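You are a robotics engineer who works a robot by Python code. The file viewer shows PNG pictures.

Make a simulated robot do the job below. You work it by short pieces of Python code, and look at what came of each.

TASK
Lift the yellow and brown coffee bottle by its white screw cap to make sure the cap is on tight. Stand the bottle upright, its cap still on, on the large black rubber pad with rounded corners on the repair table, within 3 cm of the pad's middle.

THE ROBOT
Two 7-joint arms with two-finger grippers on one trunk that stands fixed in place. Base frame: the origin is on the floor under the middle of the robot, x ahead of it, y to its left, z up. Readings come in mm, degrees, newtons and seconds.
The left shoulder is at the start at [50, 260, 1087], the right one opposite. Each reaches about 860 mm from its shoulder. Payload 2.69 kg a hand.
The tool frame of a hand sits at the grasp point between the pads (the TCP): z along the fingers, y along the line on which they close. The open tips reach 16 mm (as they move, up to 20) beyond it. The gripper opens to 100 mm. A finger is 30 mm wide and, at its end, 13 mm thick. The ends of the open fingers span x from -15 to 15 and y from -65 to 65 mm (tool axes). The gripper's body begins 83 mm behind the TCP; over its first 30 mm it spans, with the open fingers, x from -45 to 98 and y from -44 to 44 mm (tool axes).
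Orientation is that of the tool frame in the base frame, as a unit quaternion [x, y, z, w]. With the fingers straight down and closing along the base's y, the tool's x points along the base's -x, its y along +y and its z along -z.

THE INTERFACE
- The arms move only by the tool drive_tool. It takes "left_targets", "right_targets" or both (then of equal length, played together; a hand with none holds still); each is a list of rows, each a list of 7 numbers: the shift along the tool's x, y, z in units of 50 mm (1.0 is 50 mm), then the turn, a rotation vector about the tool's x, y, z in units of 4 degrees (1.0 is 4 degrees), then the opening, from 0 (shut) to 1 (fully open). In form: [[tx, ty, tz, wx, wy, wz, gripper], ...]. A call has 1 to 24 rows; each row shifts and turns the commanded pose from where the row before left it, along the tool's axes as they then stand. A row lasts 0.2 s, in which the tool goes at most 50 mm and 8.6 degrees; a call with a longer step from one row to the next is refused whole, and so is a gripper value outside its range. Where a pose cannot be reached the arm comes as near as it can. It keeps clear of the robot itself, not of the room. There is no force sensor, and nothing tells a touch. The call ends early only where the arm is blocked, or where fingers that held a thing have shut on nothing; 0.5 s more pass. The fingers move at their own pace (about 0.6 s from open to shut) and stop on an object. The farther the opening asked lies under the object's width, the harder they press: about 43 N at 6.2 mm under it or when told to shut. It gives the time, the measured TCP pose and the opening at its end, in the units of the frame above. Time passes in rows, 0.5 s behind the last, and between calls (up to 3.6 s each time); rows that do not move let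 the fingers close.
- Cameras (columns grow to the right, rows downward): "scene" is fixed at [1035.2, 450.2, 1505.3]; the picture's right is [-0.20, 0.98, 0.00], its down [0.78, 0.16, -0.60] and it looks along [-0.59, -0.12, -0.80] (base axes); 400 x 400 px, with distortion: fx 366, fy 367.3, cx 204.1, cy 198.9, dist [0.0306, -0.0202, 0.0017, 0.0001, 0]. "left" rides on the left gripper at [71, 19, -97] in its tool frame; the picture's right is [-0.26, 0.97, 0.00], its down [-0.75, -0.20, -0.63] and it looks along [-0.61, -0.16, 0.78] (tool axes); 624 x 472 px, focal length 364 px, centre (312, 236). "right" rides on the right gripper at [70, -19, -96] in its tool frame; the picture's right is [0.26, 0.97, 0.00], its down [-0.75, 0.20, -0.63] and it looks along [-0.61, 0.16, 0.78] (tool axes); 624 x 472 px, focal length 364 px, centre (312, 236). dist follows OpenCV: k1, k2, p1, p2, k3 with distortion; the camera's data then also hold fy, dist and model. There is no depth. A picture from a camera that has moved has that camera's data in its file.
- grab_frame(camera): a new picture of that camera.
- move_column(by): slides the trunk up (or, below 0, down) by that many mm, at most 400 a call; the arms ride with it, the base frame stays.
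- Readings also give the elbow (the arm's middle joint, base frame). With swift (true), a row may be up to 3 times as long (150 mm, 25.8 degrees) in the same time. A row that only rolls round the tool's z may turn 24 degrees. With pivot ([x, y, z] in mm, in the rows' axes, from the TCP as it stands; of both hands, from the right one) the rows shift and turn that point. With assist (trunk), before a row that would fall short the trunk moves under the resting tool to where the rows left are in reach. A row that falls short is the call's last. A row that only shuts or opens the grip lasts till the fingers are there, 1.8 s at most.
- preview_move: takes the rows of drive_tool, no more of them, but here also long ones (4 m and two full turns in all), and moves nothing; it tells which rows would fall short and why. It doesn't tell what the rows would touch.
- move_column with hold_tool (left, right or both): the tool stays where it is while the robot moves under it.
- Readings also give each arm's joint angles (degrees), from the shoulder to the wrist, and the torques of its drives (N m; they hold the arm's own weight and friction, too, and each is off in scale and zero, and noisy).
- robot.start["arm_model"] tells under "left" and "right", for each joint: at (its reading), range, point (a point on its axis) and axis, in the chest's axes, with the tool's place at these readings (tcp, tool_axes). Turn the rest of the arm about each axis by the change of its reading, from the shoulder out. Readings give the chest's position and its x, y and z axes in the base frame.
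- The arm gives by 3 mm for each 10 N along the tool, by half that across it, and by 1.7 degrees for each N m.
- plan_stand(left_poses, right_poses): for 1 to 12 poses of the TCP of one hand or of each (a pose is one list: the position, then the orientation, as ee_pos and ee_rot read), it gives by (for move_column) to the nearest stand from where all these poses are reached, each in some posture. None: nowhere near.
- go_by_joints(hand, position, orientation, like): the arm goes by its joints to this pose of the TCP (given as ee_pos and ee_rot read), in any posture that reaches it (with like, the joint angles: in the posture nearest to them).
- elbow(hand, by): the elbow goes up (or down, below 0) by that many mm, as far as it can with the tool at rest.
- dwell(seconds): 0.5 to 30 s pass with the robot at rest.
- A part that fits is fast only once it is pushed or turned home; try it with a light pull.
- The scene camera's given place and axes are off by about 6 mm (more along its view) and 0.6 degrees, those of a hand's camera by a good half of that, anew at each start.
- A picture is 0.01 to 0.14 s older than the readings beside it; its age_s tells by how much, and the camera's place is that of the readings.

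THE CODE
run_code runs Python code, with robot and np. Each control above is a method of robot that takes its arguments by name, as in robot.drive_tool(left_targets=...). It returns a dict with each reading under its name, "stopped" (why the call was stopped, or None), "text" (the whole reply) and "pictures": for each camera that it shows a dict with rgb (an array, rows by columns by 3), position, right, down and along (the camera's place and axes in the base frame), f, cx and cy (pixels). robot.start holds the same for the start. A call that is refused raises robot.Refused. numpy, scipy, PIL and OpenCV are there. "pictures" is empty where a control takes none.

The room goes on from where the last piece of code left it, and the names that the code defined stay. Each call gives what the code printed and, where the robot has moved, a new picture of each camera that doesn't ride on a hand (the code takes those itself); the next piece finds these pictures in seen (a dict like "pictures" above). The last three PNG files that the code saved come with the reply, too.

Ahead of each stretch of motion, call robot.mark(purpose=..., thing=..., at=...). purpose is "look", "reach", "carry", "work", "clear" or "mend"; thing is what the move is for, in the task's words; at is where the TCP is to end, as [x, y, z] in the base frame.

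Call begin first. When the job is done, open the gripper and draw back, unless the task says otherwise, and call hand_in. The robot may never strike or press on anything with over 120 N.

Request:
begin()

```text
The code runs in /workdir/runs/start0.
time: 0.0
left_ee_pos: [405.6, 430.0, 1024.2]
left_ee_rot: [0.0, 1.0, 0.0, 0.0]
left_gripper_width: 100.0
left_joint angles: [-16.4, 116.1, 24.8, 106.8, 115.8, -88.7, 26.0]
left_joint torques: [13.13, 14.22, 8.19, -3.9, 0.12, -0.02, -0.11]
left_elbow: [110.2, 553.5, 1226.6]
right_ee_pos: [444.8, 0.8, 1053.1]
right_ee_rot: [0.0, 1.0, 0.0, -0.001]
right_gripper_width: 100.0
right_joint angles: [109.3, 10.7, -84.8, 85.9, -71.4, 99.8, -102.4]
right_joint torques: [19.71, 0.67, 8.42, -4.51, -0.09, 0.17, -0.05]
right_elbow: [358.0, -302.8, 1196.8]
trunk travel left (down, up): [-145.0, 178.0]
chest position: [-0.2, -0.8, 1086.5]
chest axes: [[1.0, 0.0004, 0.0], [-0.0004, 1.0, 0.0], [0.0, 0.0, 1.0]]
at 0 s; pictures: scene
```

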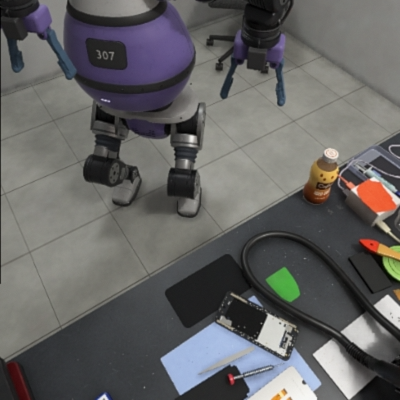

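```python
from PIL import Image
import cv2
print(robot.start.keys())
print(robot.start['arm_model'])
def save(p,name,scale=1):
    im=Image.fromarray(p['rgb'])
    if scale!=1: im=im.resize((int(im.width*scale),int(im.height*scale)),Image.BICUBIC)
    im.save(name)
P0={}
for c in ['scene','left','right']:
    r=robot.grab_frame(camera=c)
    P0[c]=r['pictures'][c]
    print({k:v for k,v in P0[c].items() if k!='rgb'})
    save(P0[c],c+'.png',3 if c=='scene' else 2)
```

```text
dict_keys(['stopped', 'text', 'time', 'left_ee_pos', 'left_ee_rot', 'left_gripper_width', 'left_joint angles', 'left_joint torques', 'left_elbow', 'right_ee_pos', 'right_ee_rot', 'right_gripper_width', 'right_joint angles', 'right_joint torques', 'right_elbow', 'trunk travel left (down, up)', 'chest position', 'chest axes', 'pictures', 'arm_model'])
{'left': {'at': [-16.45, 116.14, 24.8, 106.82, 115.75, -88.7, 25.99], 'range': [[-66.0, 170.0], [-23.0, 147.0], [-147.0, 147.0], [2.0, 144.0], [-164.0, 164.0], [-115.0, 115.0], [-172.0, 172.0]], 'point': [[50.0, 191.4, 0.0], [50.0, 260.0, 0.0], [62.4, 348.9, 41.8], [110.7, 552.5, 141.5], [210.8, 523.9, 147.9], [406.5, 428.9, 143.0], [406.6, 428.9, 88.0]], 'axis': [[0.0, -1.0, 0.0], [0.9591, 0.0, -0.2831], [-0.1247, -0.8977, -0.4226], [0.1716, 0.4, -0.9003], [-0.8993, 0.4367, 0.0226], [-0.4368, -0.8996, -0.0002], [-0.0002, -0.0002, 1.0]], 'slides': [False, False, False, False, False, False, False], 'tcp': [406.6, 429.0, -62.0], 'tool_axes': [[-1.0, -0.0016, -0.0002], [-0.0016, 1.0, 0.0002], [0.0002, 0.0002, -1.0]]}, 'right': {'at': [109.26, 10.72, -84.81, 85.85, -71.43, 99.75, -102.37], 'range': [[-66.0, 170.0], [-23.0, 147.0], [-147.0, 147.0], [2.0, 144.0], [-164.0, 164.0], [-115.0, 115.0], [-172.0, 172.0]], 'point': [[50.0, -191.4, 0.0], [50.0, -260.0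, 0.0], [141.8, -278.4, 32.1], [359.0, -301.8, 109.9], [399.0, -208.4, 133.5], [445.1, 1.1, 170.4], [445.0, 1.1, 115.4]], 'axis': [[0.0, -1.0, 0.0], [0.3298, 0.0, -0.944], [0.9276, -0.186, 0.3241], [-0.3443, -0.0888, 0.9346], [0.2118, 0.9625, 0.1695], [-0.9767, 0.2147, 0.0012], [-0.0012, 0.0004, -1.0]], 'slides': [False, False, False, False, False, False, False], 'tcp': [444.8, 1.1, -34.6], 'tool_axes': [[-1.0, 0.0005, 0.0012], [0.0005, 1.0, 0.0004], [-0.0012, 0.0004, -1.0]]}}
{'position': array([1035.2,  450.2, 1505.3]), 'right': array([-0.2047,  0.9788,  0.    ]), 'down': array([ 0.7829,  0.1637, -0.6002]), 'along': array([-0.5875, -0.1229, -0.7999]), 'f': 366.0, 'cx': 204.1, 'cy': 198.9, 'fy': 367.3, 'dist': array([ 0.0306, -0.0202,  0.0017,  0.0001,  0.    ]), 'model': 'radial', 'age_s': 0.073}
{'position': array([ 335.9,  446.5, 1121.8]), 'right': array([2.545e-01, 9.671e-01, 5.000e-04]), 'down': array([ 0.7503, -0.1978,  0.6308]), 'along': array([ 0.6102, -0.1602, -0.776 ]), 'f': 363.9, 'cx': 312.0, 'cy': 236.0, 'age_s': 0.028}
{'position': array([ 374.9,  -17.2, 1146.2]), 'right': array([-2.579e-01,  9.662e-01, -7.000e-04]), 'down': array([0.7505, 0.2007, 0.6296]), 'along': array([ 0.6085,  0.1618, -0.7769]), 'f': 363.9, 'cx': 312.0, 'cy': 236.0, 'age_s': 0.041}
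at 0 s; pictures: scene.png, left.png, right.png
```

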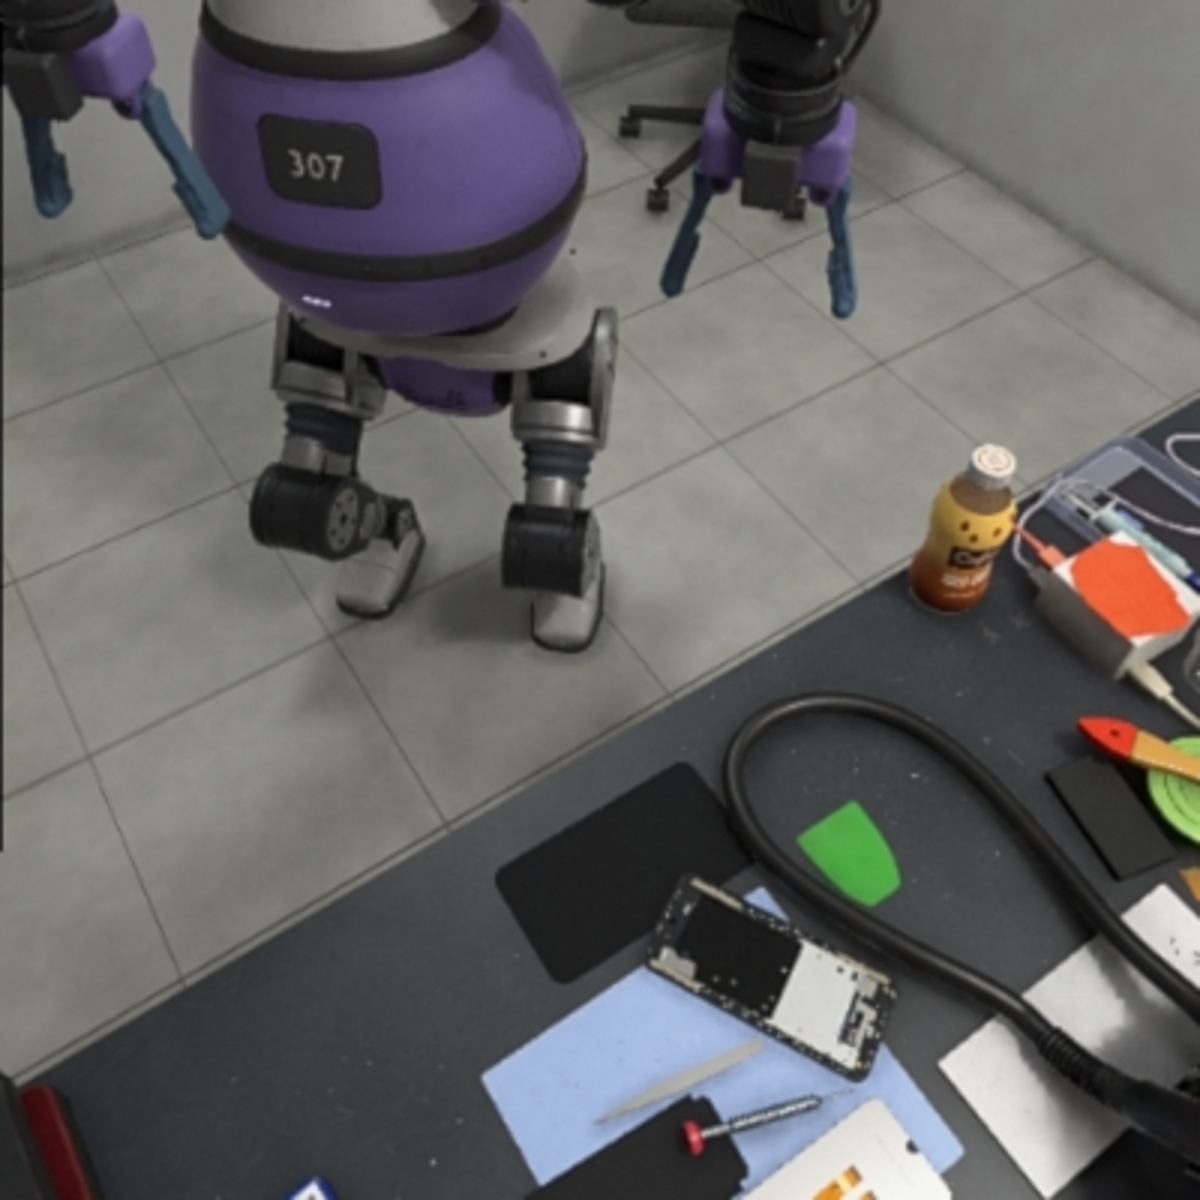

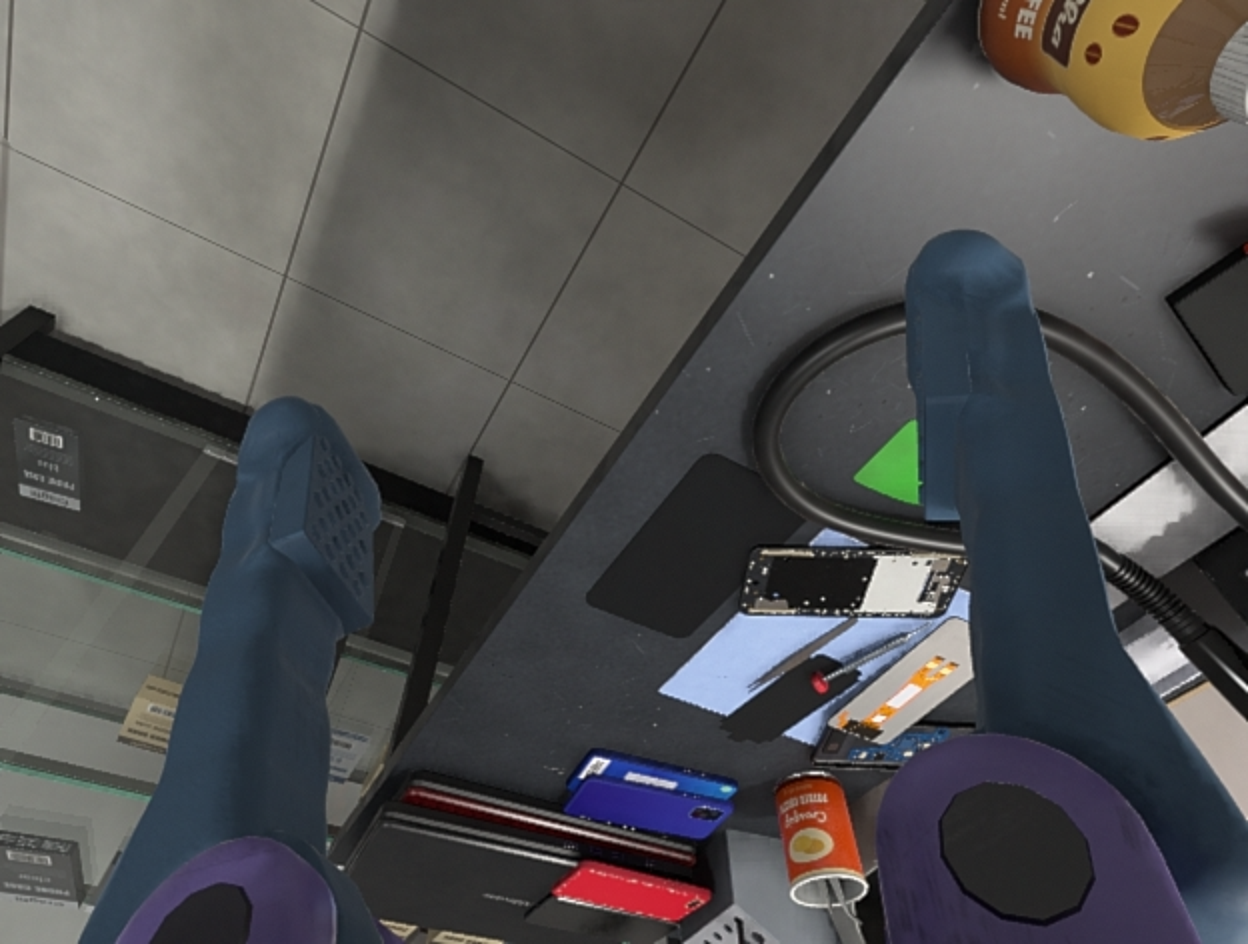

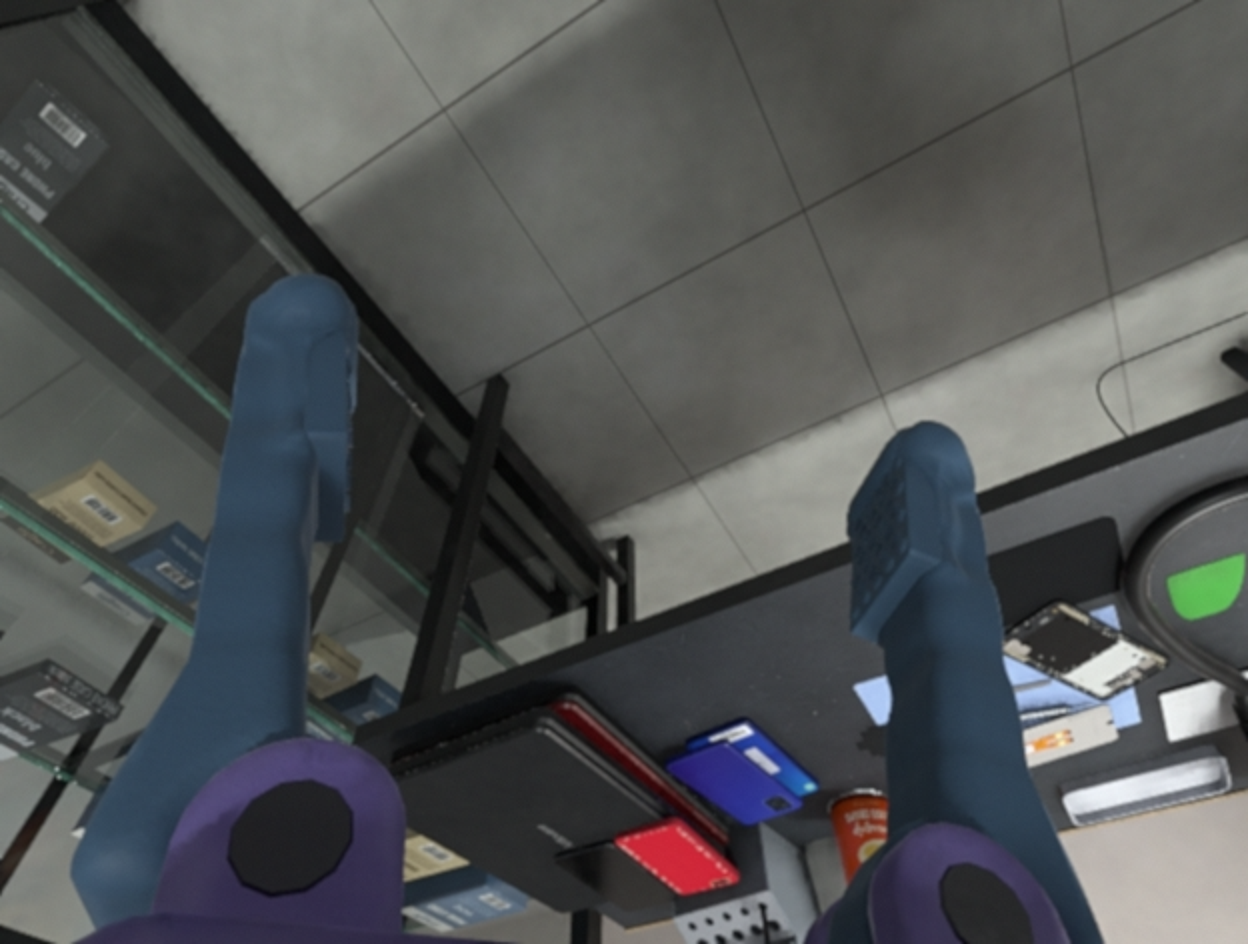

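```python
def crop(p,box,name,s=6):
    im=Image.fromarray(p['rgb']).crop(box)
    im=im.resize((im.width*s,im.height*s),Image.BICUBIC)
    a=np.array(im).astype(float)
    a=255*(a/255)**0.7
    Image.fromarray(a.astype(np.uint8)).save(name)
def ray(p,u,v):
    if 'dist' in p:
        K=np.array([[p['f'],0,p['cx']],[0,p['fy'],p['cy']],[0,0,1.]])
        x,y=cv2.undistortPoints(np.array([[[u,v]]],float),K,np.array(p['dist']))[0,0]
    else:
        x=(u-p['cx'])/p['f'];y=(v-p['cy'])/p['f']
    d=np.array(p['along'])+x*np.array(p['right'])+y*np.array(p['down'])
    return np.array(p['position'],float),d/np.linalg.norm(d)
def tri(*rs):
    A=np.zeros((3,3));b=np.zeros(3)
    for o,d in rs:
        M=np.eye(3)-np.outer(d,d);A+=M;b+=M@o
    X=np.linalg.solve(A,b)
    return X,[np.linalg.norm(np.cross(X-o,d)) for o,d in rs]
def onz(p,u,v,z):
    o,d=ray(p,u,v);return o+d*(z-o[2])/d[2]
def proj(p,X):
    X=np.atleast_2d(X)-np.array(p['position'])
    c=np.stack([X@p['right'],X@p['down'],X@p['along']],1)
    if 'dist' in p:
        K=np.array([[p['f'],0,p['cx']],[0,p['fy'],p['cy']],[0,0,1.]])
        return cv2.projectPoints(c,np.zeros(3),np.zeros(3),K,np.array(p['dist']))[0][:,0]
    return np.stack([p['cx']+p['f']*c[:,0]/c[:,2],p['cy']+p['f']*c[:,1]/c[:,2]],1)
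crop(P0['scene'],(150,230,320,370),'a.png',7)
crop(P0['left'],(280,190,500,370),'b.png',5)
crop(P0['scene'],(280,130,400,240),'c.png',9)
```

```text
at 0 s; pictures: a.png, b.png, c.png
```

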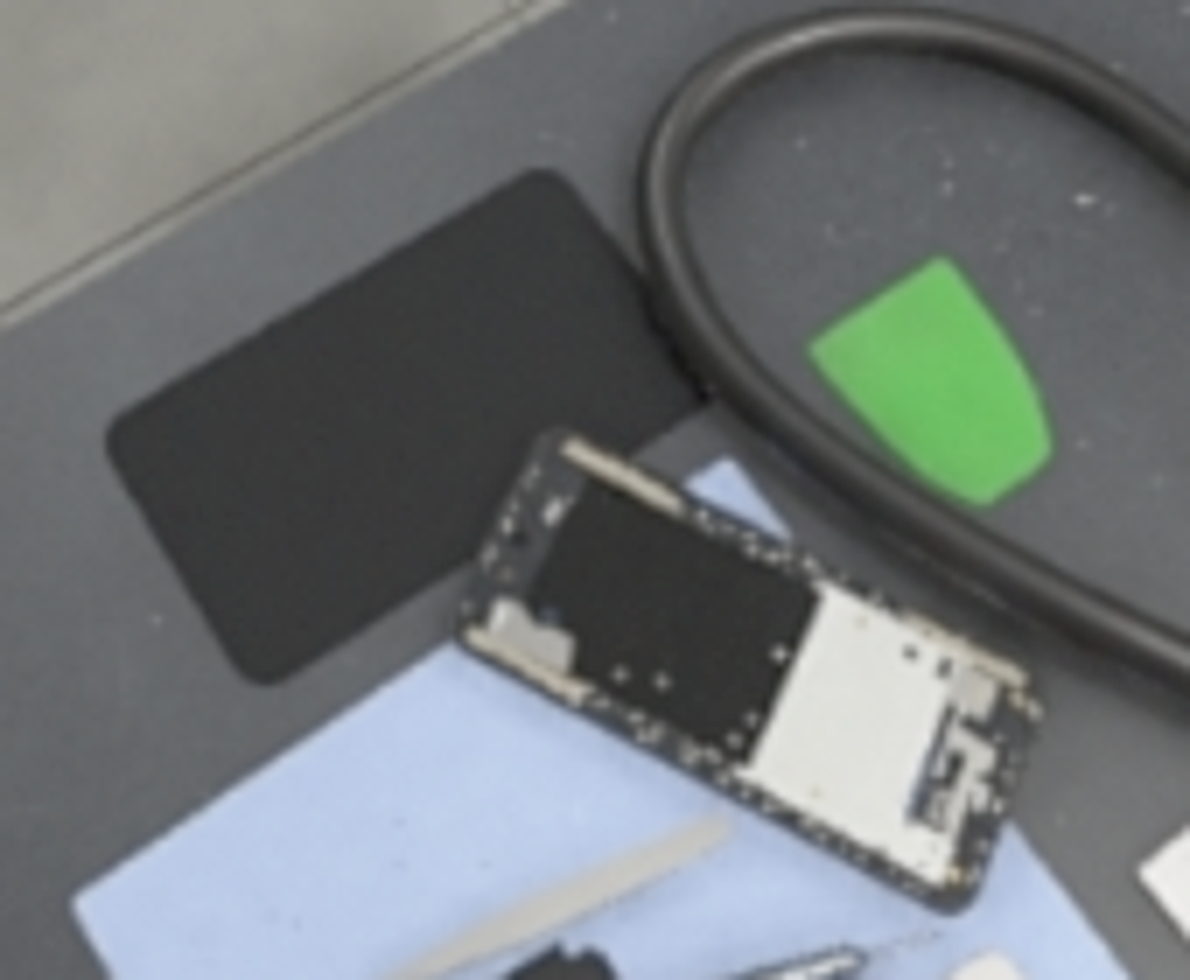

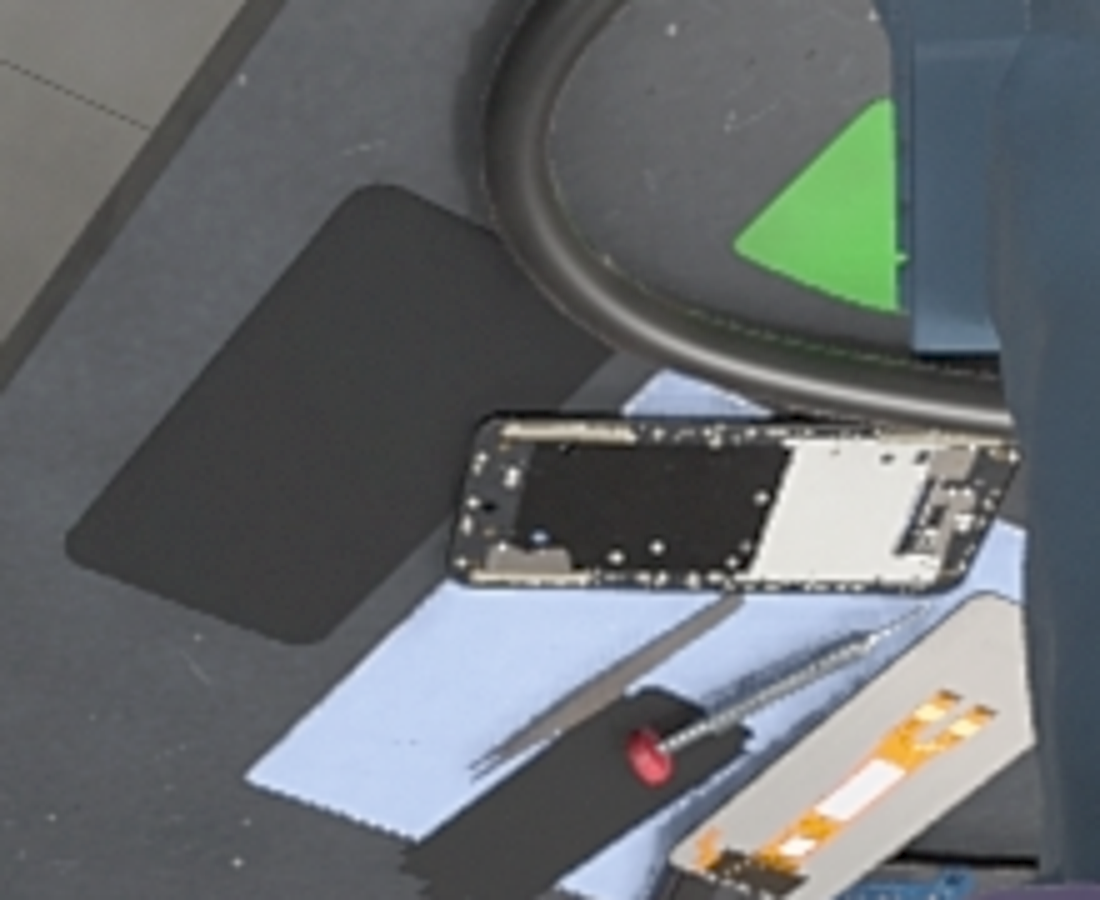

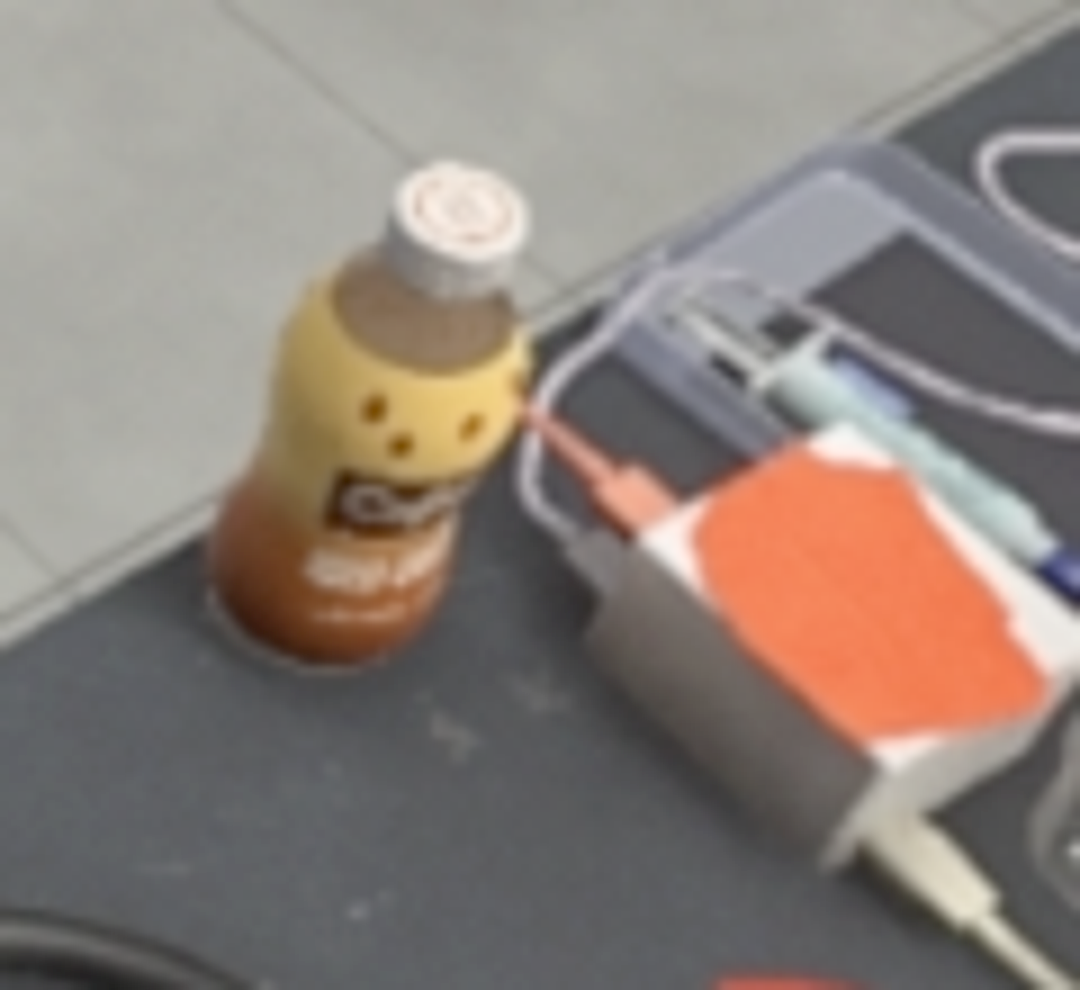

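```python
S=P0['scene'];L=P0['left'];Rr=P0['right']
sa=lambda x,y:(150+x/7-.5,230+y/7-.5)
lb=lambda x,y:(280+x/5-.5,190+y/5-.5)
sc=lambda x,y:(280+x/9-.5,130+y/9-.5)
pairs={'green':((806,349),(733,246)),'cloth':((70,902),(244,777)),'cloth2':((728,456),(665,368)),'speck':((158,620),(198,637)),'dot':((661,682),(657,547)),'dot2':((779,653),(762,497)),'speck2':((800,143),(672,30))}
for k,(a,b) in pairs.items():
    X,e=tri(ray(S,*sa(*a)),ray(L,*lb(*b)));print(k,X.round(1),np.round(e,1))
# beans
for a,b in [((375,408),(1125/2,25/2)),((401,444),(1093/2,53/2))]:
    X,e=tri(ray(S,*sc(*a)),ray(L,b[0]-.5,b[1]-.5));print('bean',X.round(1),np.round(e,1))
crop(L,(464,0,624,120),'a.png',7)
```

```text
green [670.1 512.4 751.2] [2.1 2.1]
cloth [874.4 331.3 748.4] [3.2 3.2]
cloth2 [710.2 492.  751.2] [1.4 1.4]
speck [794.5 334.9 749.2] [2.9 2.9]
dot [782.8 482.1 753.5] [2.2 2.2]
dot2 [767.5 514.3 754. ] [1.9 1.9]
speck2 [597.6 502.6 751.5] [1.9 1.9]
bean [415.5 604.8 833.9] [3.1 3.1]
bean [423.5 606.7 826.3] [9.9 9.9]
at 0 s; pictures: a.png
```

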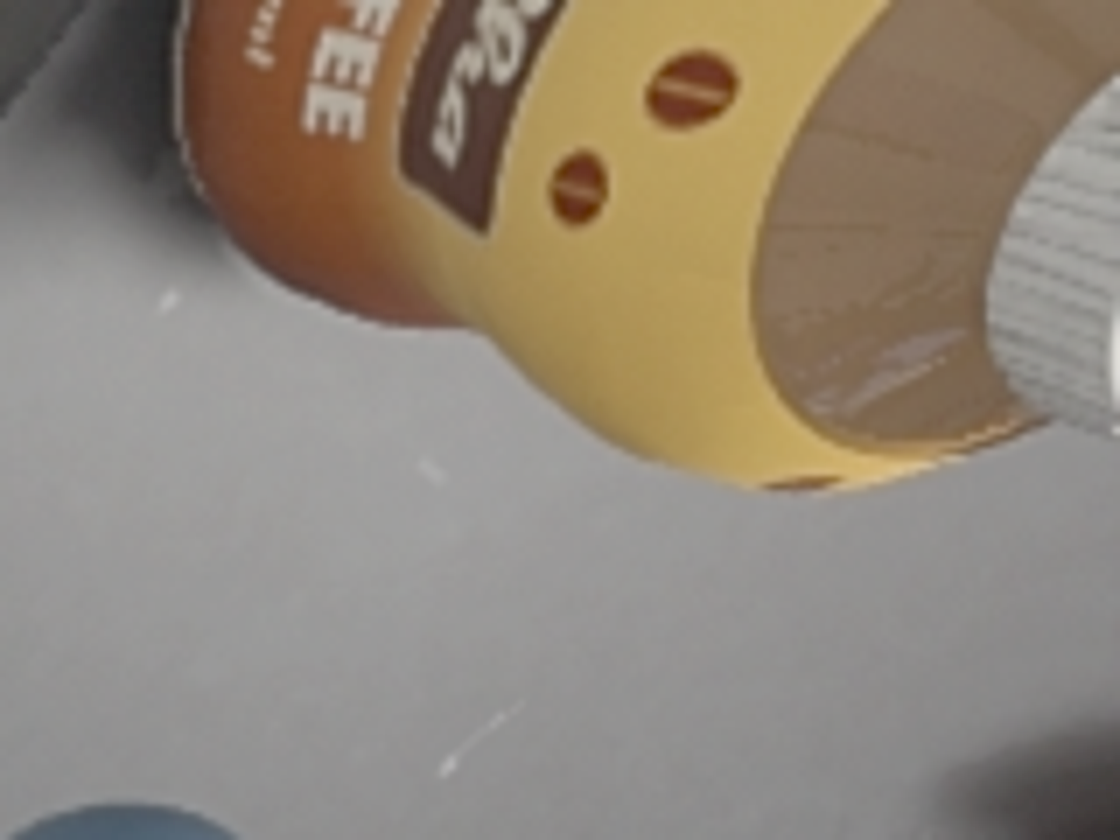

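```python
for nm,p,f,pts in [('S',S,sa,[(96,428),(548,156),(715,399),(255,698),(555,428),(455,630)]),('L',L,lb,[(55,560),(372,172),(611,352),(308,653),(487,412),(447,572)])]:
    Q=np.array([onz(p,*f(*q),751) for q in pts]);print(nm,Q.round(1)); print('mid',((Q[1]+Q[3])/2).round(1), np.linalg.norm(Q[1]-Q[0]),np.linalg.norm(Q[3]-Q[0]))
for z in [880,890,900,910,920,930]:
    c=onz(S,*sc(463,212),z); print(z,c.round(1), np.linalg.norm(onz(S,*sc(396,203),z)-onz(S,*sc(529,220),z)).round(1))
for q in [(208,590),(240,640),(320,673),(390,655),(440,600)]:
    print(onz(S,*sc(*q),755).round(1))
la=lambda x,y:(464+x/7-.5,y/7-.5)
for q in [(180,10),(172,100),(190,180),(230,245),(300,295)]:
    print('L',onz(L,*la(*q),755).round(1))
for z in [870,880,890,900]:
    Q=np.array([onz(L,*la(*q),z)[:2] for q in [(1118,72),(1040,160),(1000,230),(986,300),(1000,370),(1050,418)]])
    A=np.c_[2*Q,np.ones(len(Q))];s=np.linalg.lstsq(A,(Q**2).sum(1),rcond=None)[0];print(z,s[:2],np.sqrt(s[2]+s[0]**2+s[1]**2))
```

```text
S [[741.3 298.3 751. ]
 [619.7 419.5 751. ]
 [692.7 484.4 751. ]
 [810.7 365.6 751. ]
 [712.3 437.2 751. ]
 [779.7 418.6 751. ]]
mid [715.2 392.5 751. ] 171.7119982632709 96.6391425543847
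L [[744.6 304.9 751. ]
 [621.8 426.8 751. ]
 [700.5 479.4 751. ]
 [808.9 370.8 751. ]
 [715.  442.7 751. ]
 [780.9 420.6 751. ]]
mid [715.4 398.8 751. ] 173.0038257121141 92.11549895670407
880 [383.5 618.2 880. ] 33.8
890 [393.9 615.5 890. ] 33.2
900 [404.3 612.8 900. ] 32.7
910 [414.7 610.1 910. ] 32.2
920 [425.2 607.4 920. ] 31.6
930 [435.6 604.7 930. ] 31.1
[419.9 580.9 755. ]
[436.1 590.6 755. ]
[443.1 612.9 755. ]
[432.7 632.  755. ]
[410.  645.6 755. ]
L [413.2 582.4 755. ]
L [422.8 581.9 755. ]
L [432.5 584.4 755. ]
L [441.4 589.7 755. ]
L [449.8 598.8 755. ]
870 [427.51680748 626.86767176] 16.997928802390977
880 [423.8783322  619.70453944] 16.322872058844304
890 [420.23985692 612.54140713] 15.647815315307547
900 [416.60138164 605.37827481] 14.972758571785942
at 0 s; pictures: none, as the robot has not moved
```

```python
from scipy.spatial.transform import Rotation as Rot, Slerp
R0=Rot.from_quat([0,1,0,0])
def ori(yaw,tilt): return Rot.from_euler('z',yaw,degrees=True)*Rot.from_euler('y',-tilt,degrees=True)*R0
def rows_from(p,R,poses):
    rows=[]
    for q,Q,g in poses:
        t=R.inv().apply(np.array(q)-p)/50; w=np.degrees((R.inv()*Q).as_rotvec())/4
        rows.append([*map(float,t),*map(float,w),float(g)]); p=np.array(q,float);R=Q
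    return rows
cp=np.array(robot.start['left_ee_pos'],float);cR=Rot.from_quat(robot.start['left_ee_rot'])
for yaw,tilt in [(0,0),(15,15),(15,20),(15,25),(15,30)]:
    Q=ori(yaw,tilt);z=Q.apply([0,0,1])
    g=np.array([417,611,904.]);pl=np.array([712,392,906.])
    poses=[(g-75*z,Q,.8),(g,Q,.8),(g+[0,0,70],Q,.8),(pl+[0,0,70],Q,.8),(pl,Q,.8),(pl-80*z,Q,.8)]
    r=robot.preview_move(left_targets=rows_from(cp,cR,poses));print(yaw,tilt,z.round(2),r['text'])
# pad geometry in the tool frame
def tool_on_y(p,u,v,y,tp,tR):
    o,d=ray(p,u,v);o=tR.inv().apply(o-tp);d=tR.inv().apply(d);return o+d*(y-o[1])/d[1]
for q in [(316,437),(305,530),(358,630),(373,620),(380,495),(345,440),(290,397)]:
    print(q,tool_on_y(L,q[0]/2,q[1]/2,-50,cp,cR).round(1))
crop(L,(90,180,220,340),'a.png',6)
crop(S,(200,20,310,120),'b.png',8)
```

```text
0 0 [ 0.  0. -1.] left hand would fall short: row 4, 5, 6 (row 4: joint 1, 2 at its end (1 is at the shoulder); short by 95.0 mm and 0.0 degrees; no clear posture reaches the last pose from here; it does with the tool turned by [21.0, -21.0, 0.0] degrees about the base axes; with assist the robot looks for a place from which the rows are in reach)
15 15 [ 0.25  0.07 -0.97] every row is in reach
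15 20 [ 0.33  0.09 -0.94] every row is in reach
15 25 [ 0.41  0.11 -0.91] every row is in reach
15 30 [ 0.48  0.13 -0.87] every row is in reach
(316, 437) [ 14.3 -50.   -1.8]
(305, 530) [  7.8 -50.  -17.1]
(358, 630) [-11.6 -50.  -21.2]
(373, 620) [-14.4 -50.  -16.9]
(380, 495) [ -4.6 -50.    4.9]
(345, 440) [  8.6 -50.    4.8]
(290, 397) [ 22.3 -50.   -1.7]
at 0 s; pictures: scene, a.png, b.png
```

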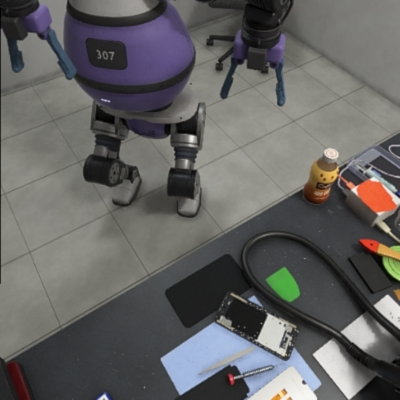

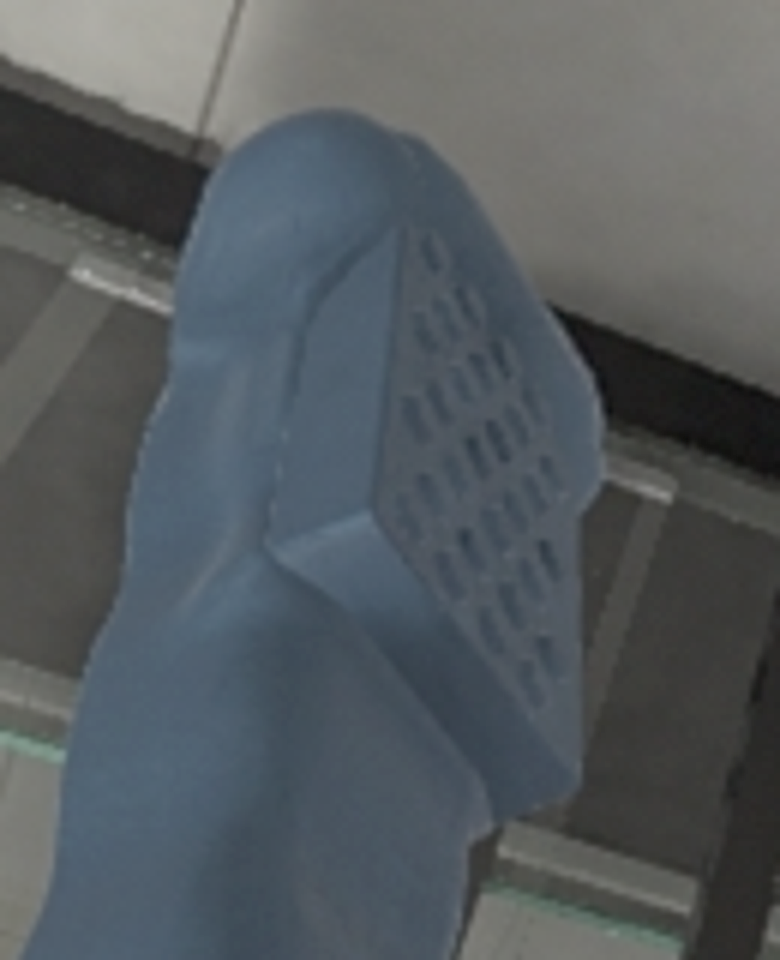

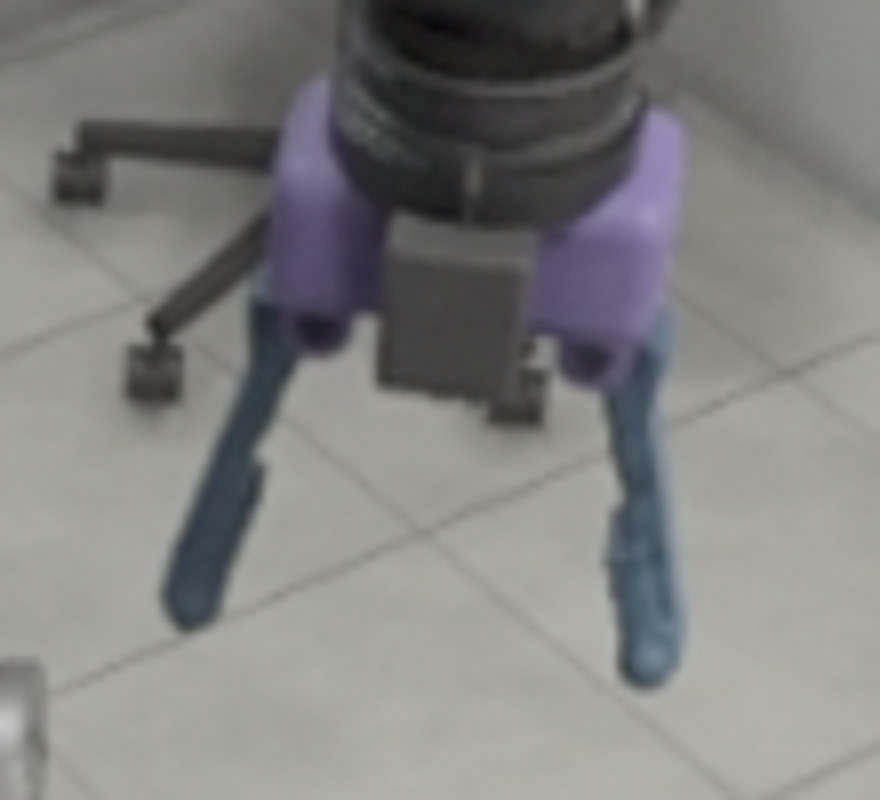

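```python
cg=1.0
def ease(n):
    t=np.arange(1,n+1)/n
    return 0.5*(1-np.cos(np.pi*t))*0.7+0.3*t
def run(poses,**k):
    global cp,cR,cg,last
    r=robot.drive_tool(left_targets=rows_from(cp,cR,poses),**k)
    cp,cR,cg=np.array(poses[-1][0],float),poses[-1][1],poses[-1][2]
    last=r
    print('stopped',r['stopped'],'t',r['time'],'pos',r['left_ee_pos'],'cmd',cp.round(1),'roterr',np.degrees((cR.inv()*Rot.from_quat(r['left_ee_rot'])).as_rotvec()).round(2),'w',r['left_gripper_width'])
    print(r['left_joint angles'],r['left_joint torques'],r['left_elbow'],r['chest position'])
    return r
def line(q,Q,g,n):
    sl=Slerp([0,1],Rot.concatenate([cR,Q]))
    return [(cp+(np.array(q)-cp)*s,sl(min(s,1)),cg+(g-cg)*s) for s in ease(n)]
Q=ori(15,17);zt=Q.apply([0,0,1])
pre=np.array([417,611,908.])-55*zt
robot.mark(purpose='reach',thing='white screw cap of the coffee bottle',at=[417,611,908])
run(line(pre,Q,.65,8))
L1=robot.grab_frame(camera='left')['pictures']['left'];save(L1,'left.png',2)
```

```text
stopped None t 2.3 pos [402.2, 605.3, 960.1] cmd [401.5 606.8 960.6] roterr [ 0.04 -0.17 -0.12] w 63.9
[-0.3, 72.2, 30.0, 100.4, 70.5, -104.6, 14.7] [9.39, 20.18, 7.8, 2.09, 0.01, 0.3, -0.13] [67.2, 576.6, 995.9] [-0.2, -0.8, 1086.4]
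at 2 s; pictures: scene, left.png
```

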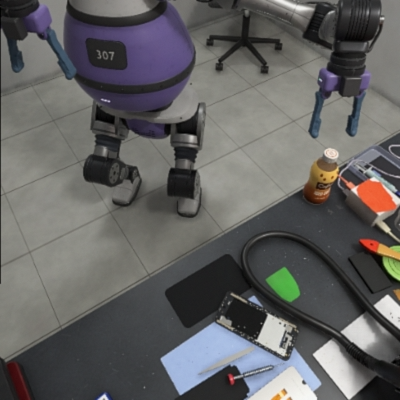

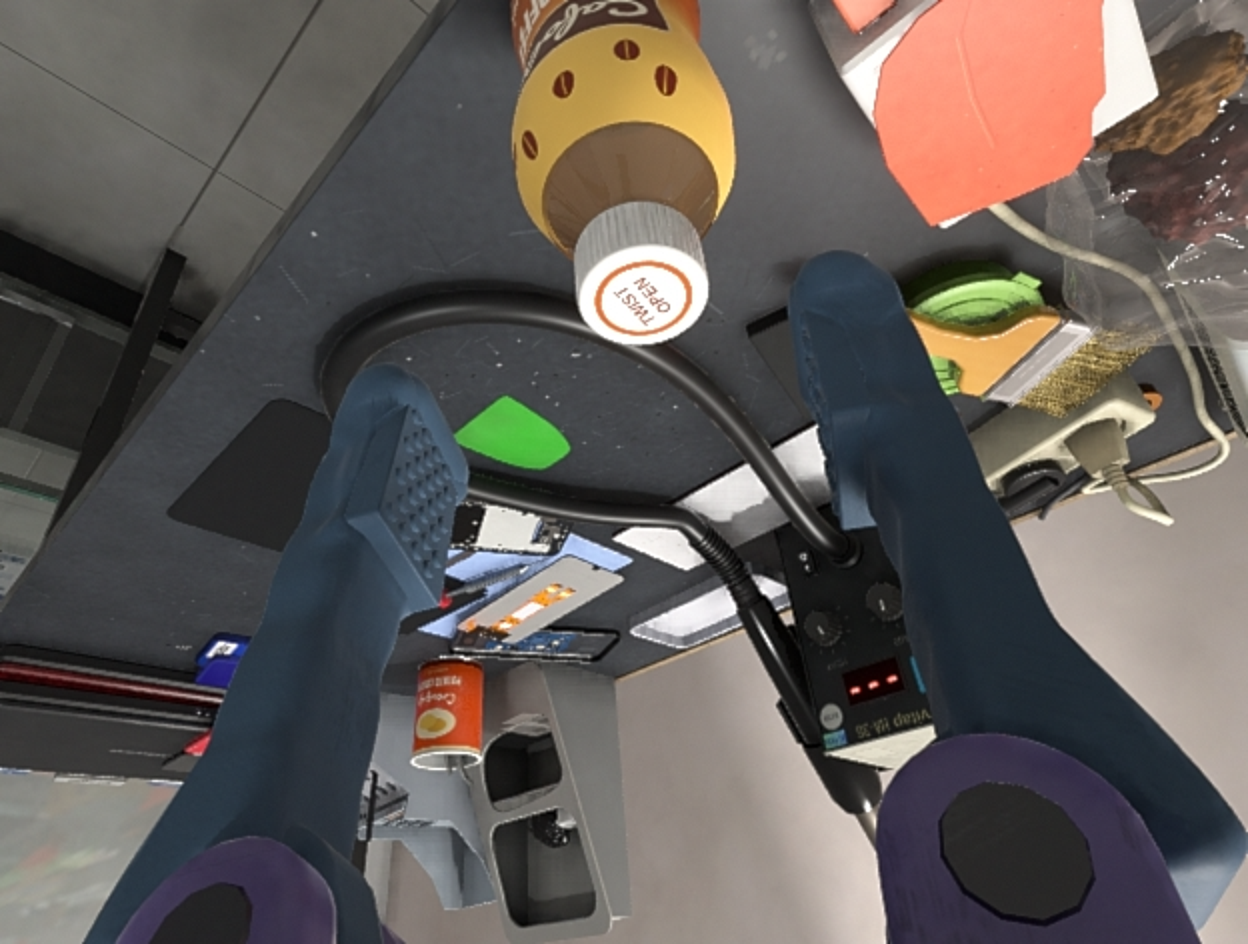

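```python
S1=seen['scene']
X,e=tri(ray(S,*sc(463,212)),ray(L1,643/2-.5,297/2-.5));print(X,e)
def circ(Q):
    A=np.c_[2*Q,np.ones(len(Q))];s=np.linalg.lstsq(A,(Q**2).sum(1),rcond=None)[0];r=np.sqrt(s[2]+s[0]**2+s[1]**2)
    return s[:2].round(1),r.round(1),np.std(np.linalg.norm(Q-s[:2],axis=1)).round(2)
im=L1['rgb'];m=(im.min(2)>225).astype(np.uint8);m[:115]=0;m[180:]=0;m[:,:280]=0;m[:,360:]=0
c=max(cv2.findContours(m,cv2.RETR_EXTERNAL,cv2.CHAIN_APPROX_NONE)[0],key=cv2.contourArea)[:,0]
for z in [900,905,910,915]:
    print(z,circ(np.array([onz(L1,u,v,z)[:2] for u,v in c])))
print('green',tri(ray(S,*sa(806,349)),ray(L,*lb(733,246)),ray(L1,453/2-.5,437/2-.5)))
print('green2',tri(ray(S,*sa(942,255)),ray(L1,505/2-.5,395/2-.5)))
crop(L1,(240,0,390,190),'a.png',6)
crop(S1,(280,60,400,220),'b.png',7)
```

```text
[415.06433894 611.09268485 910.44662024] [np.float64(1.0866144770590704), np.float64(1.0866144770589965)]
900 (array([425.3, 613.7]), np.float64(15.2), np.float64(0.17))
905 (array([420.8, 613.1]), np.float64(14.6), np.float64(0.17))
910 (array([416.2, 612.5]), np.float64(14.0), np.float64(0.16))
915 (array([411.6, 611.9]), np.float64(13.5), np.float64(0.15))
green (array([670.27625429, 513.53733715, 750.14634933]), [np.float64(3.125905163478334), np.float64(1.2666566014917822), np.float64(2.065500796810728)])
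green2 (array([629.57347928, 551.32922974, 751.97941566]), [np.float64(1.629315899084894), np.float64(1.6293158990850396)])
at 2 s; pictures: a.png, b.png
```

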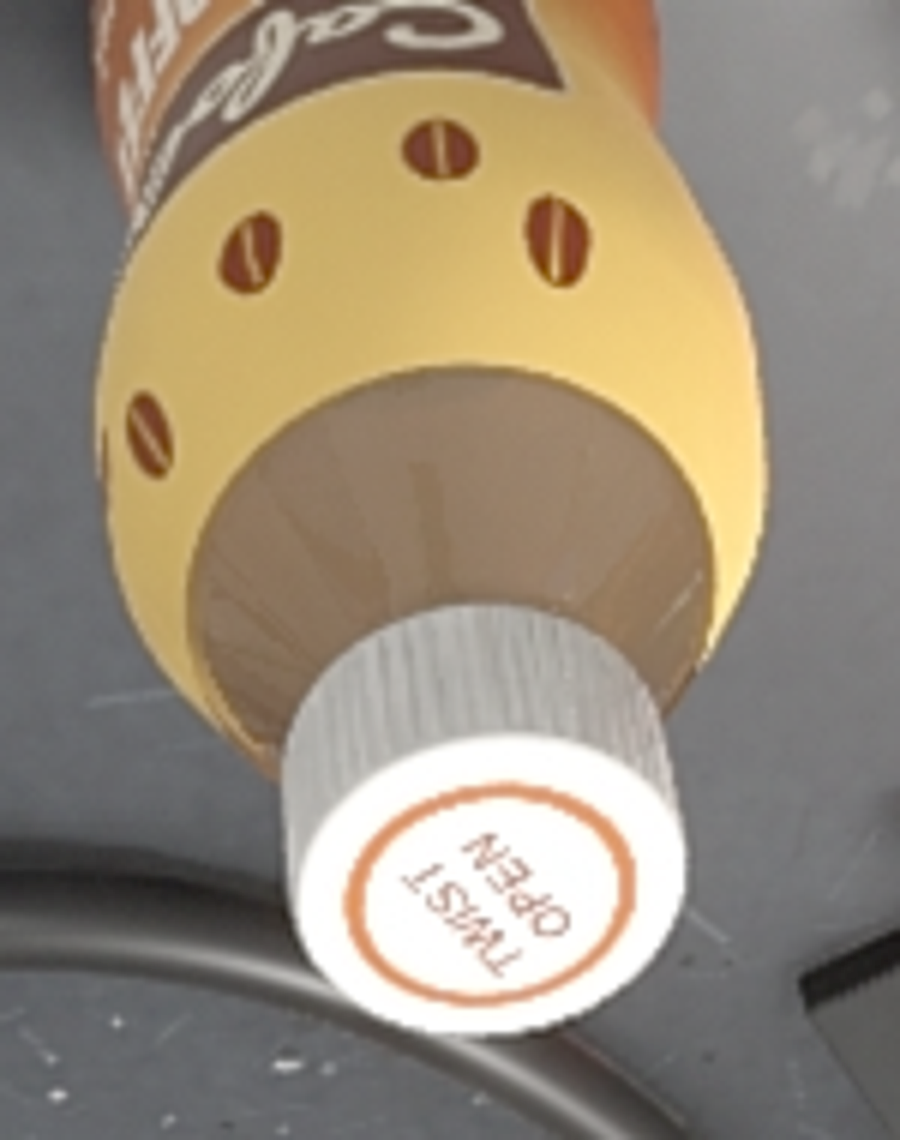

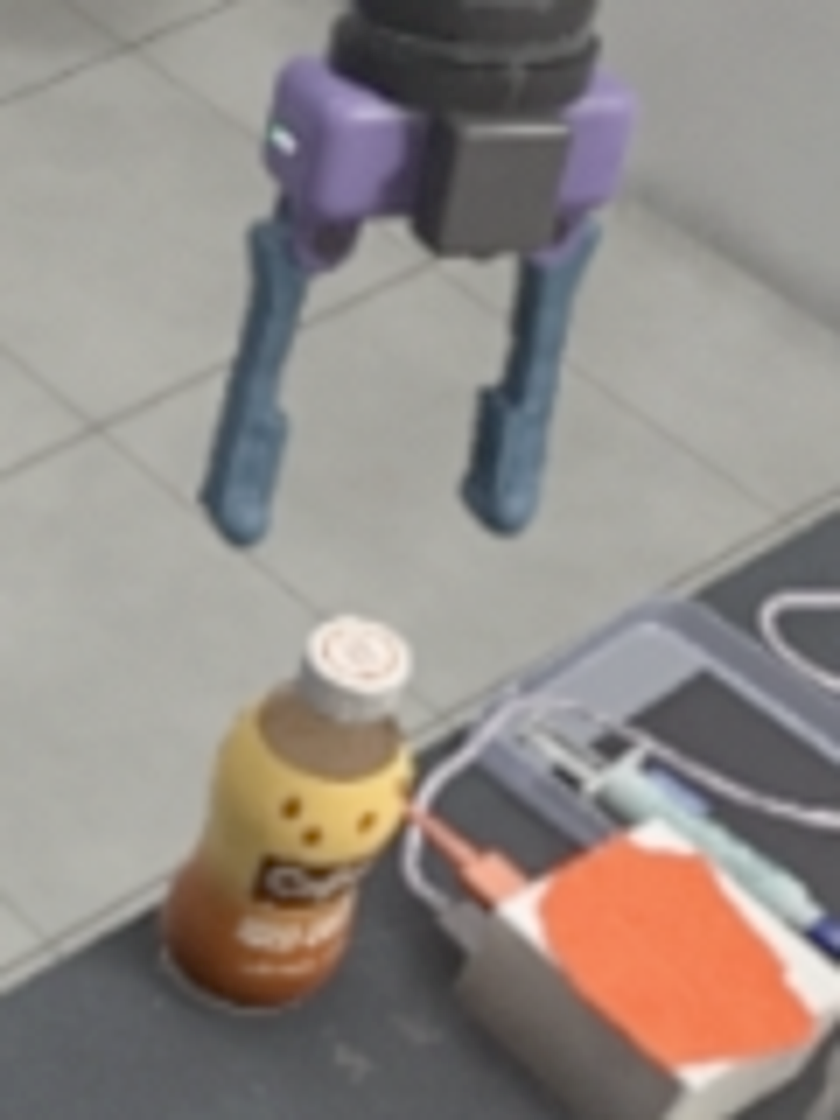

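```python
from scipy.optimize import least_squares
l1=lambda x,y:(240+x/6-.5,y/6-.5)
capL=[(1118,72),(1040,160),(1000,230),(986,300),(1000,370),(1050,418)]
capL1=[(284,745),(320,677),(400,620),(495,602),(580,622),(645,680),(665,720)]
labL=[(885,5),(805,110),(765,200),(751,300),(775,390),(840,443),(900,455)]
labL1=[(188,610),(220,500),(320,400),(465,365),(600,400),(690,490),(718,590),(205,690)]
def res(x):
    r=[]
    for p,f,pts,z,rad in [(L,la,capL,x[2],x[3]),(L1,l1,capL1,x[2],x[3]),(L,la,labL,x[4],x[5]),(L1,l1,labL1,x[4],x[5])]:
        r+=[np.linalg.norm(onz(p,*f(*q),z)[:2]-x[:2])-rad for q in pts]
    r+=[.3*(np.linalg.norm(onz(L1,u,v,x[6])[:2]-x[:2])-x[7]) for u,v in c[::5]]
    return r
s=least_squares(res,[416,612,893,15,870,25,910,14]);print(s.x.round(1),np.std(s.fun))
print(tri(ray(L,*la(692,89)),ray(L1,*l1(150,435))))
print(tri(ray(L,*la(692,89)),ray(L1,*l1(102,455))))
tp=np.array(last['left_ee_pos']);tR=Rot.from_quat(last['left_ee_rot'])
for q in [(408,405),(376,507),(438,600),(452,490),(467,465),(420,385)]:
    print(q,tool_on_y(L1,q[0]/2,q[1]/2,-32,tp,tR).round(1))
# hose height: centre line in the scene picture, laid on planes, drawn in the hand picture
hs=[(735,790),(745,740),(790,708),(850,702),(910,722),(970,770),(1030,835),(1100,915),(760,845),(820,895),(900,945),(1000,997)]
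img=np.array(Image.fromarray(L1['rgb']).resize((1248,944)))
for z,col in [(758,(255,0,0)),(775,(0,255,0)),(795,(0,128,255))]:
    for u,v in proj(L1,np.array([onz(S,a/3-.5,b/3-.5,z) for a,b in hs])): cv2.circle(img,(int(2*u),int(2*v)),3,col,-1)
Image.fromarray(img).save('a.png')
```

```text
[421.1 612.8 889.2  15.4 869.   22.7 904.7  14.7] 0.22486324663344923
(array([409.06068243, 587.73490213, 860.01589998]), [np.float64(0.32299885286808616), np.float64(0.3229988528681591)])
(array([407.07259934, 584.15182859, 866.35795613]), [np.float64(0.07687790654380583), np.float64(0.07687790654381084)])
(408, 405) [ 17.1 -32.   -1.4]
(376, 507) [ 15.3 -32.  -23.7]
(438, 600) [ -5.  -32.  -23.3]
(452, 490) [ -0.6 -32.   -2.1]
(467, 465) [ -3.  -32.    7.8]
(420, 385) [ 16.3 -32.    5.7]
at 2 s; pictures: a.png
```

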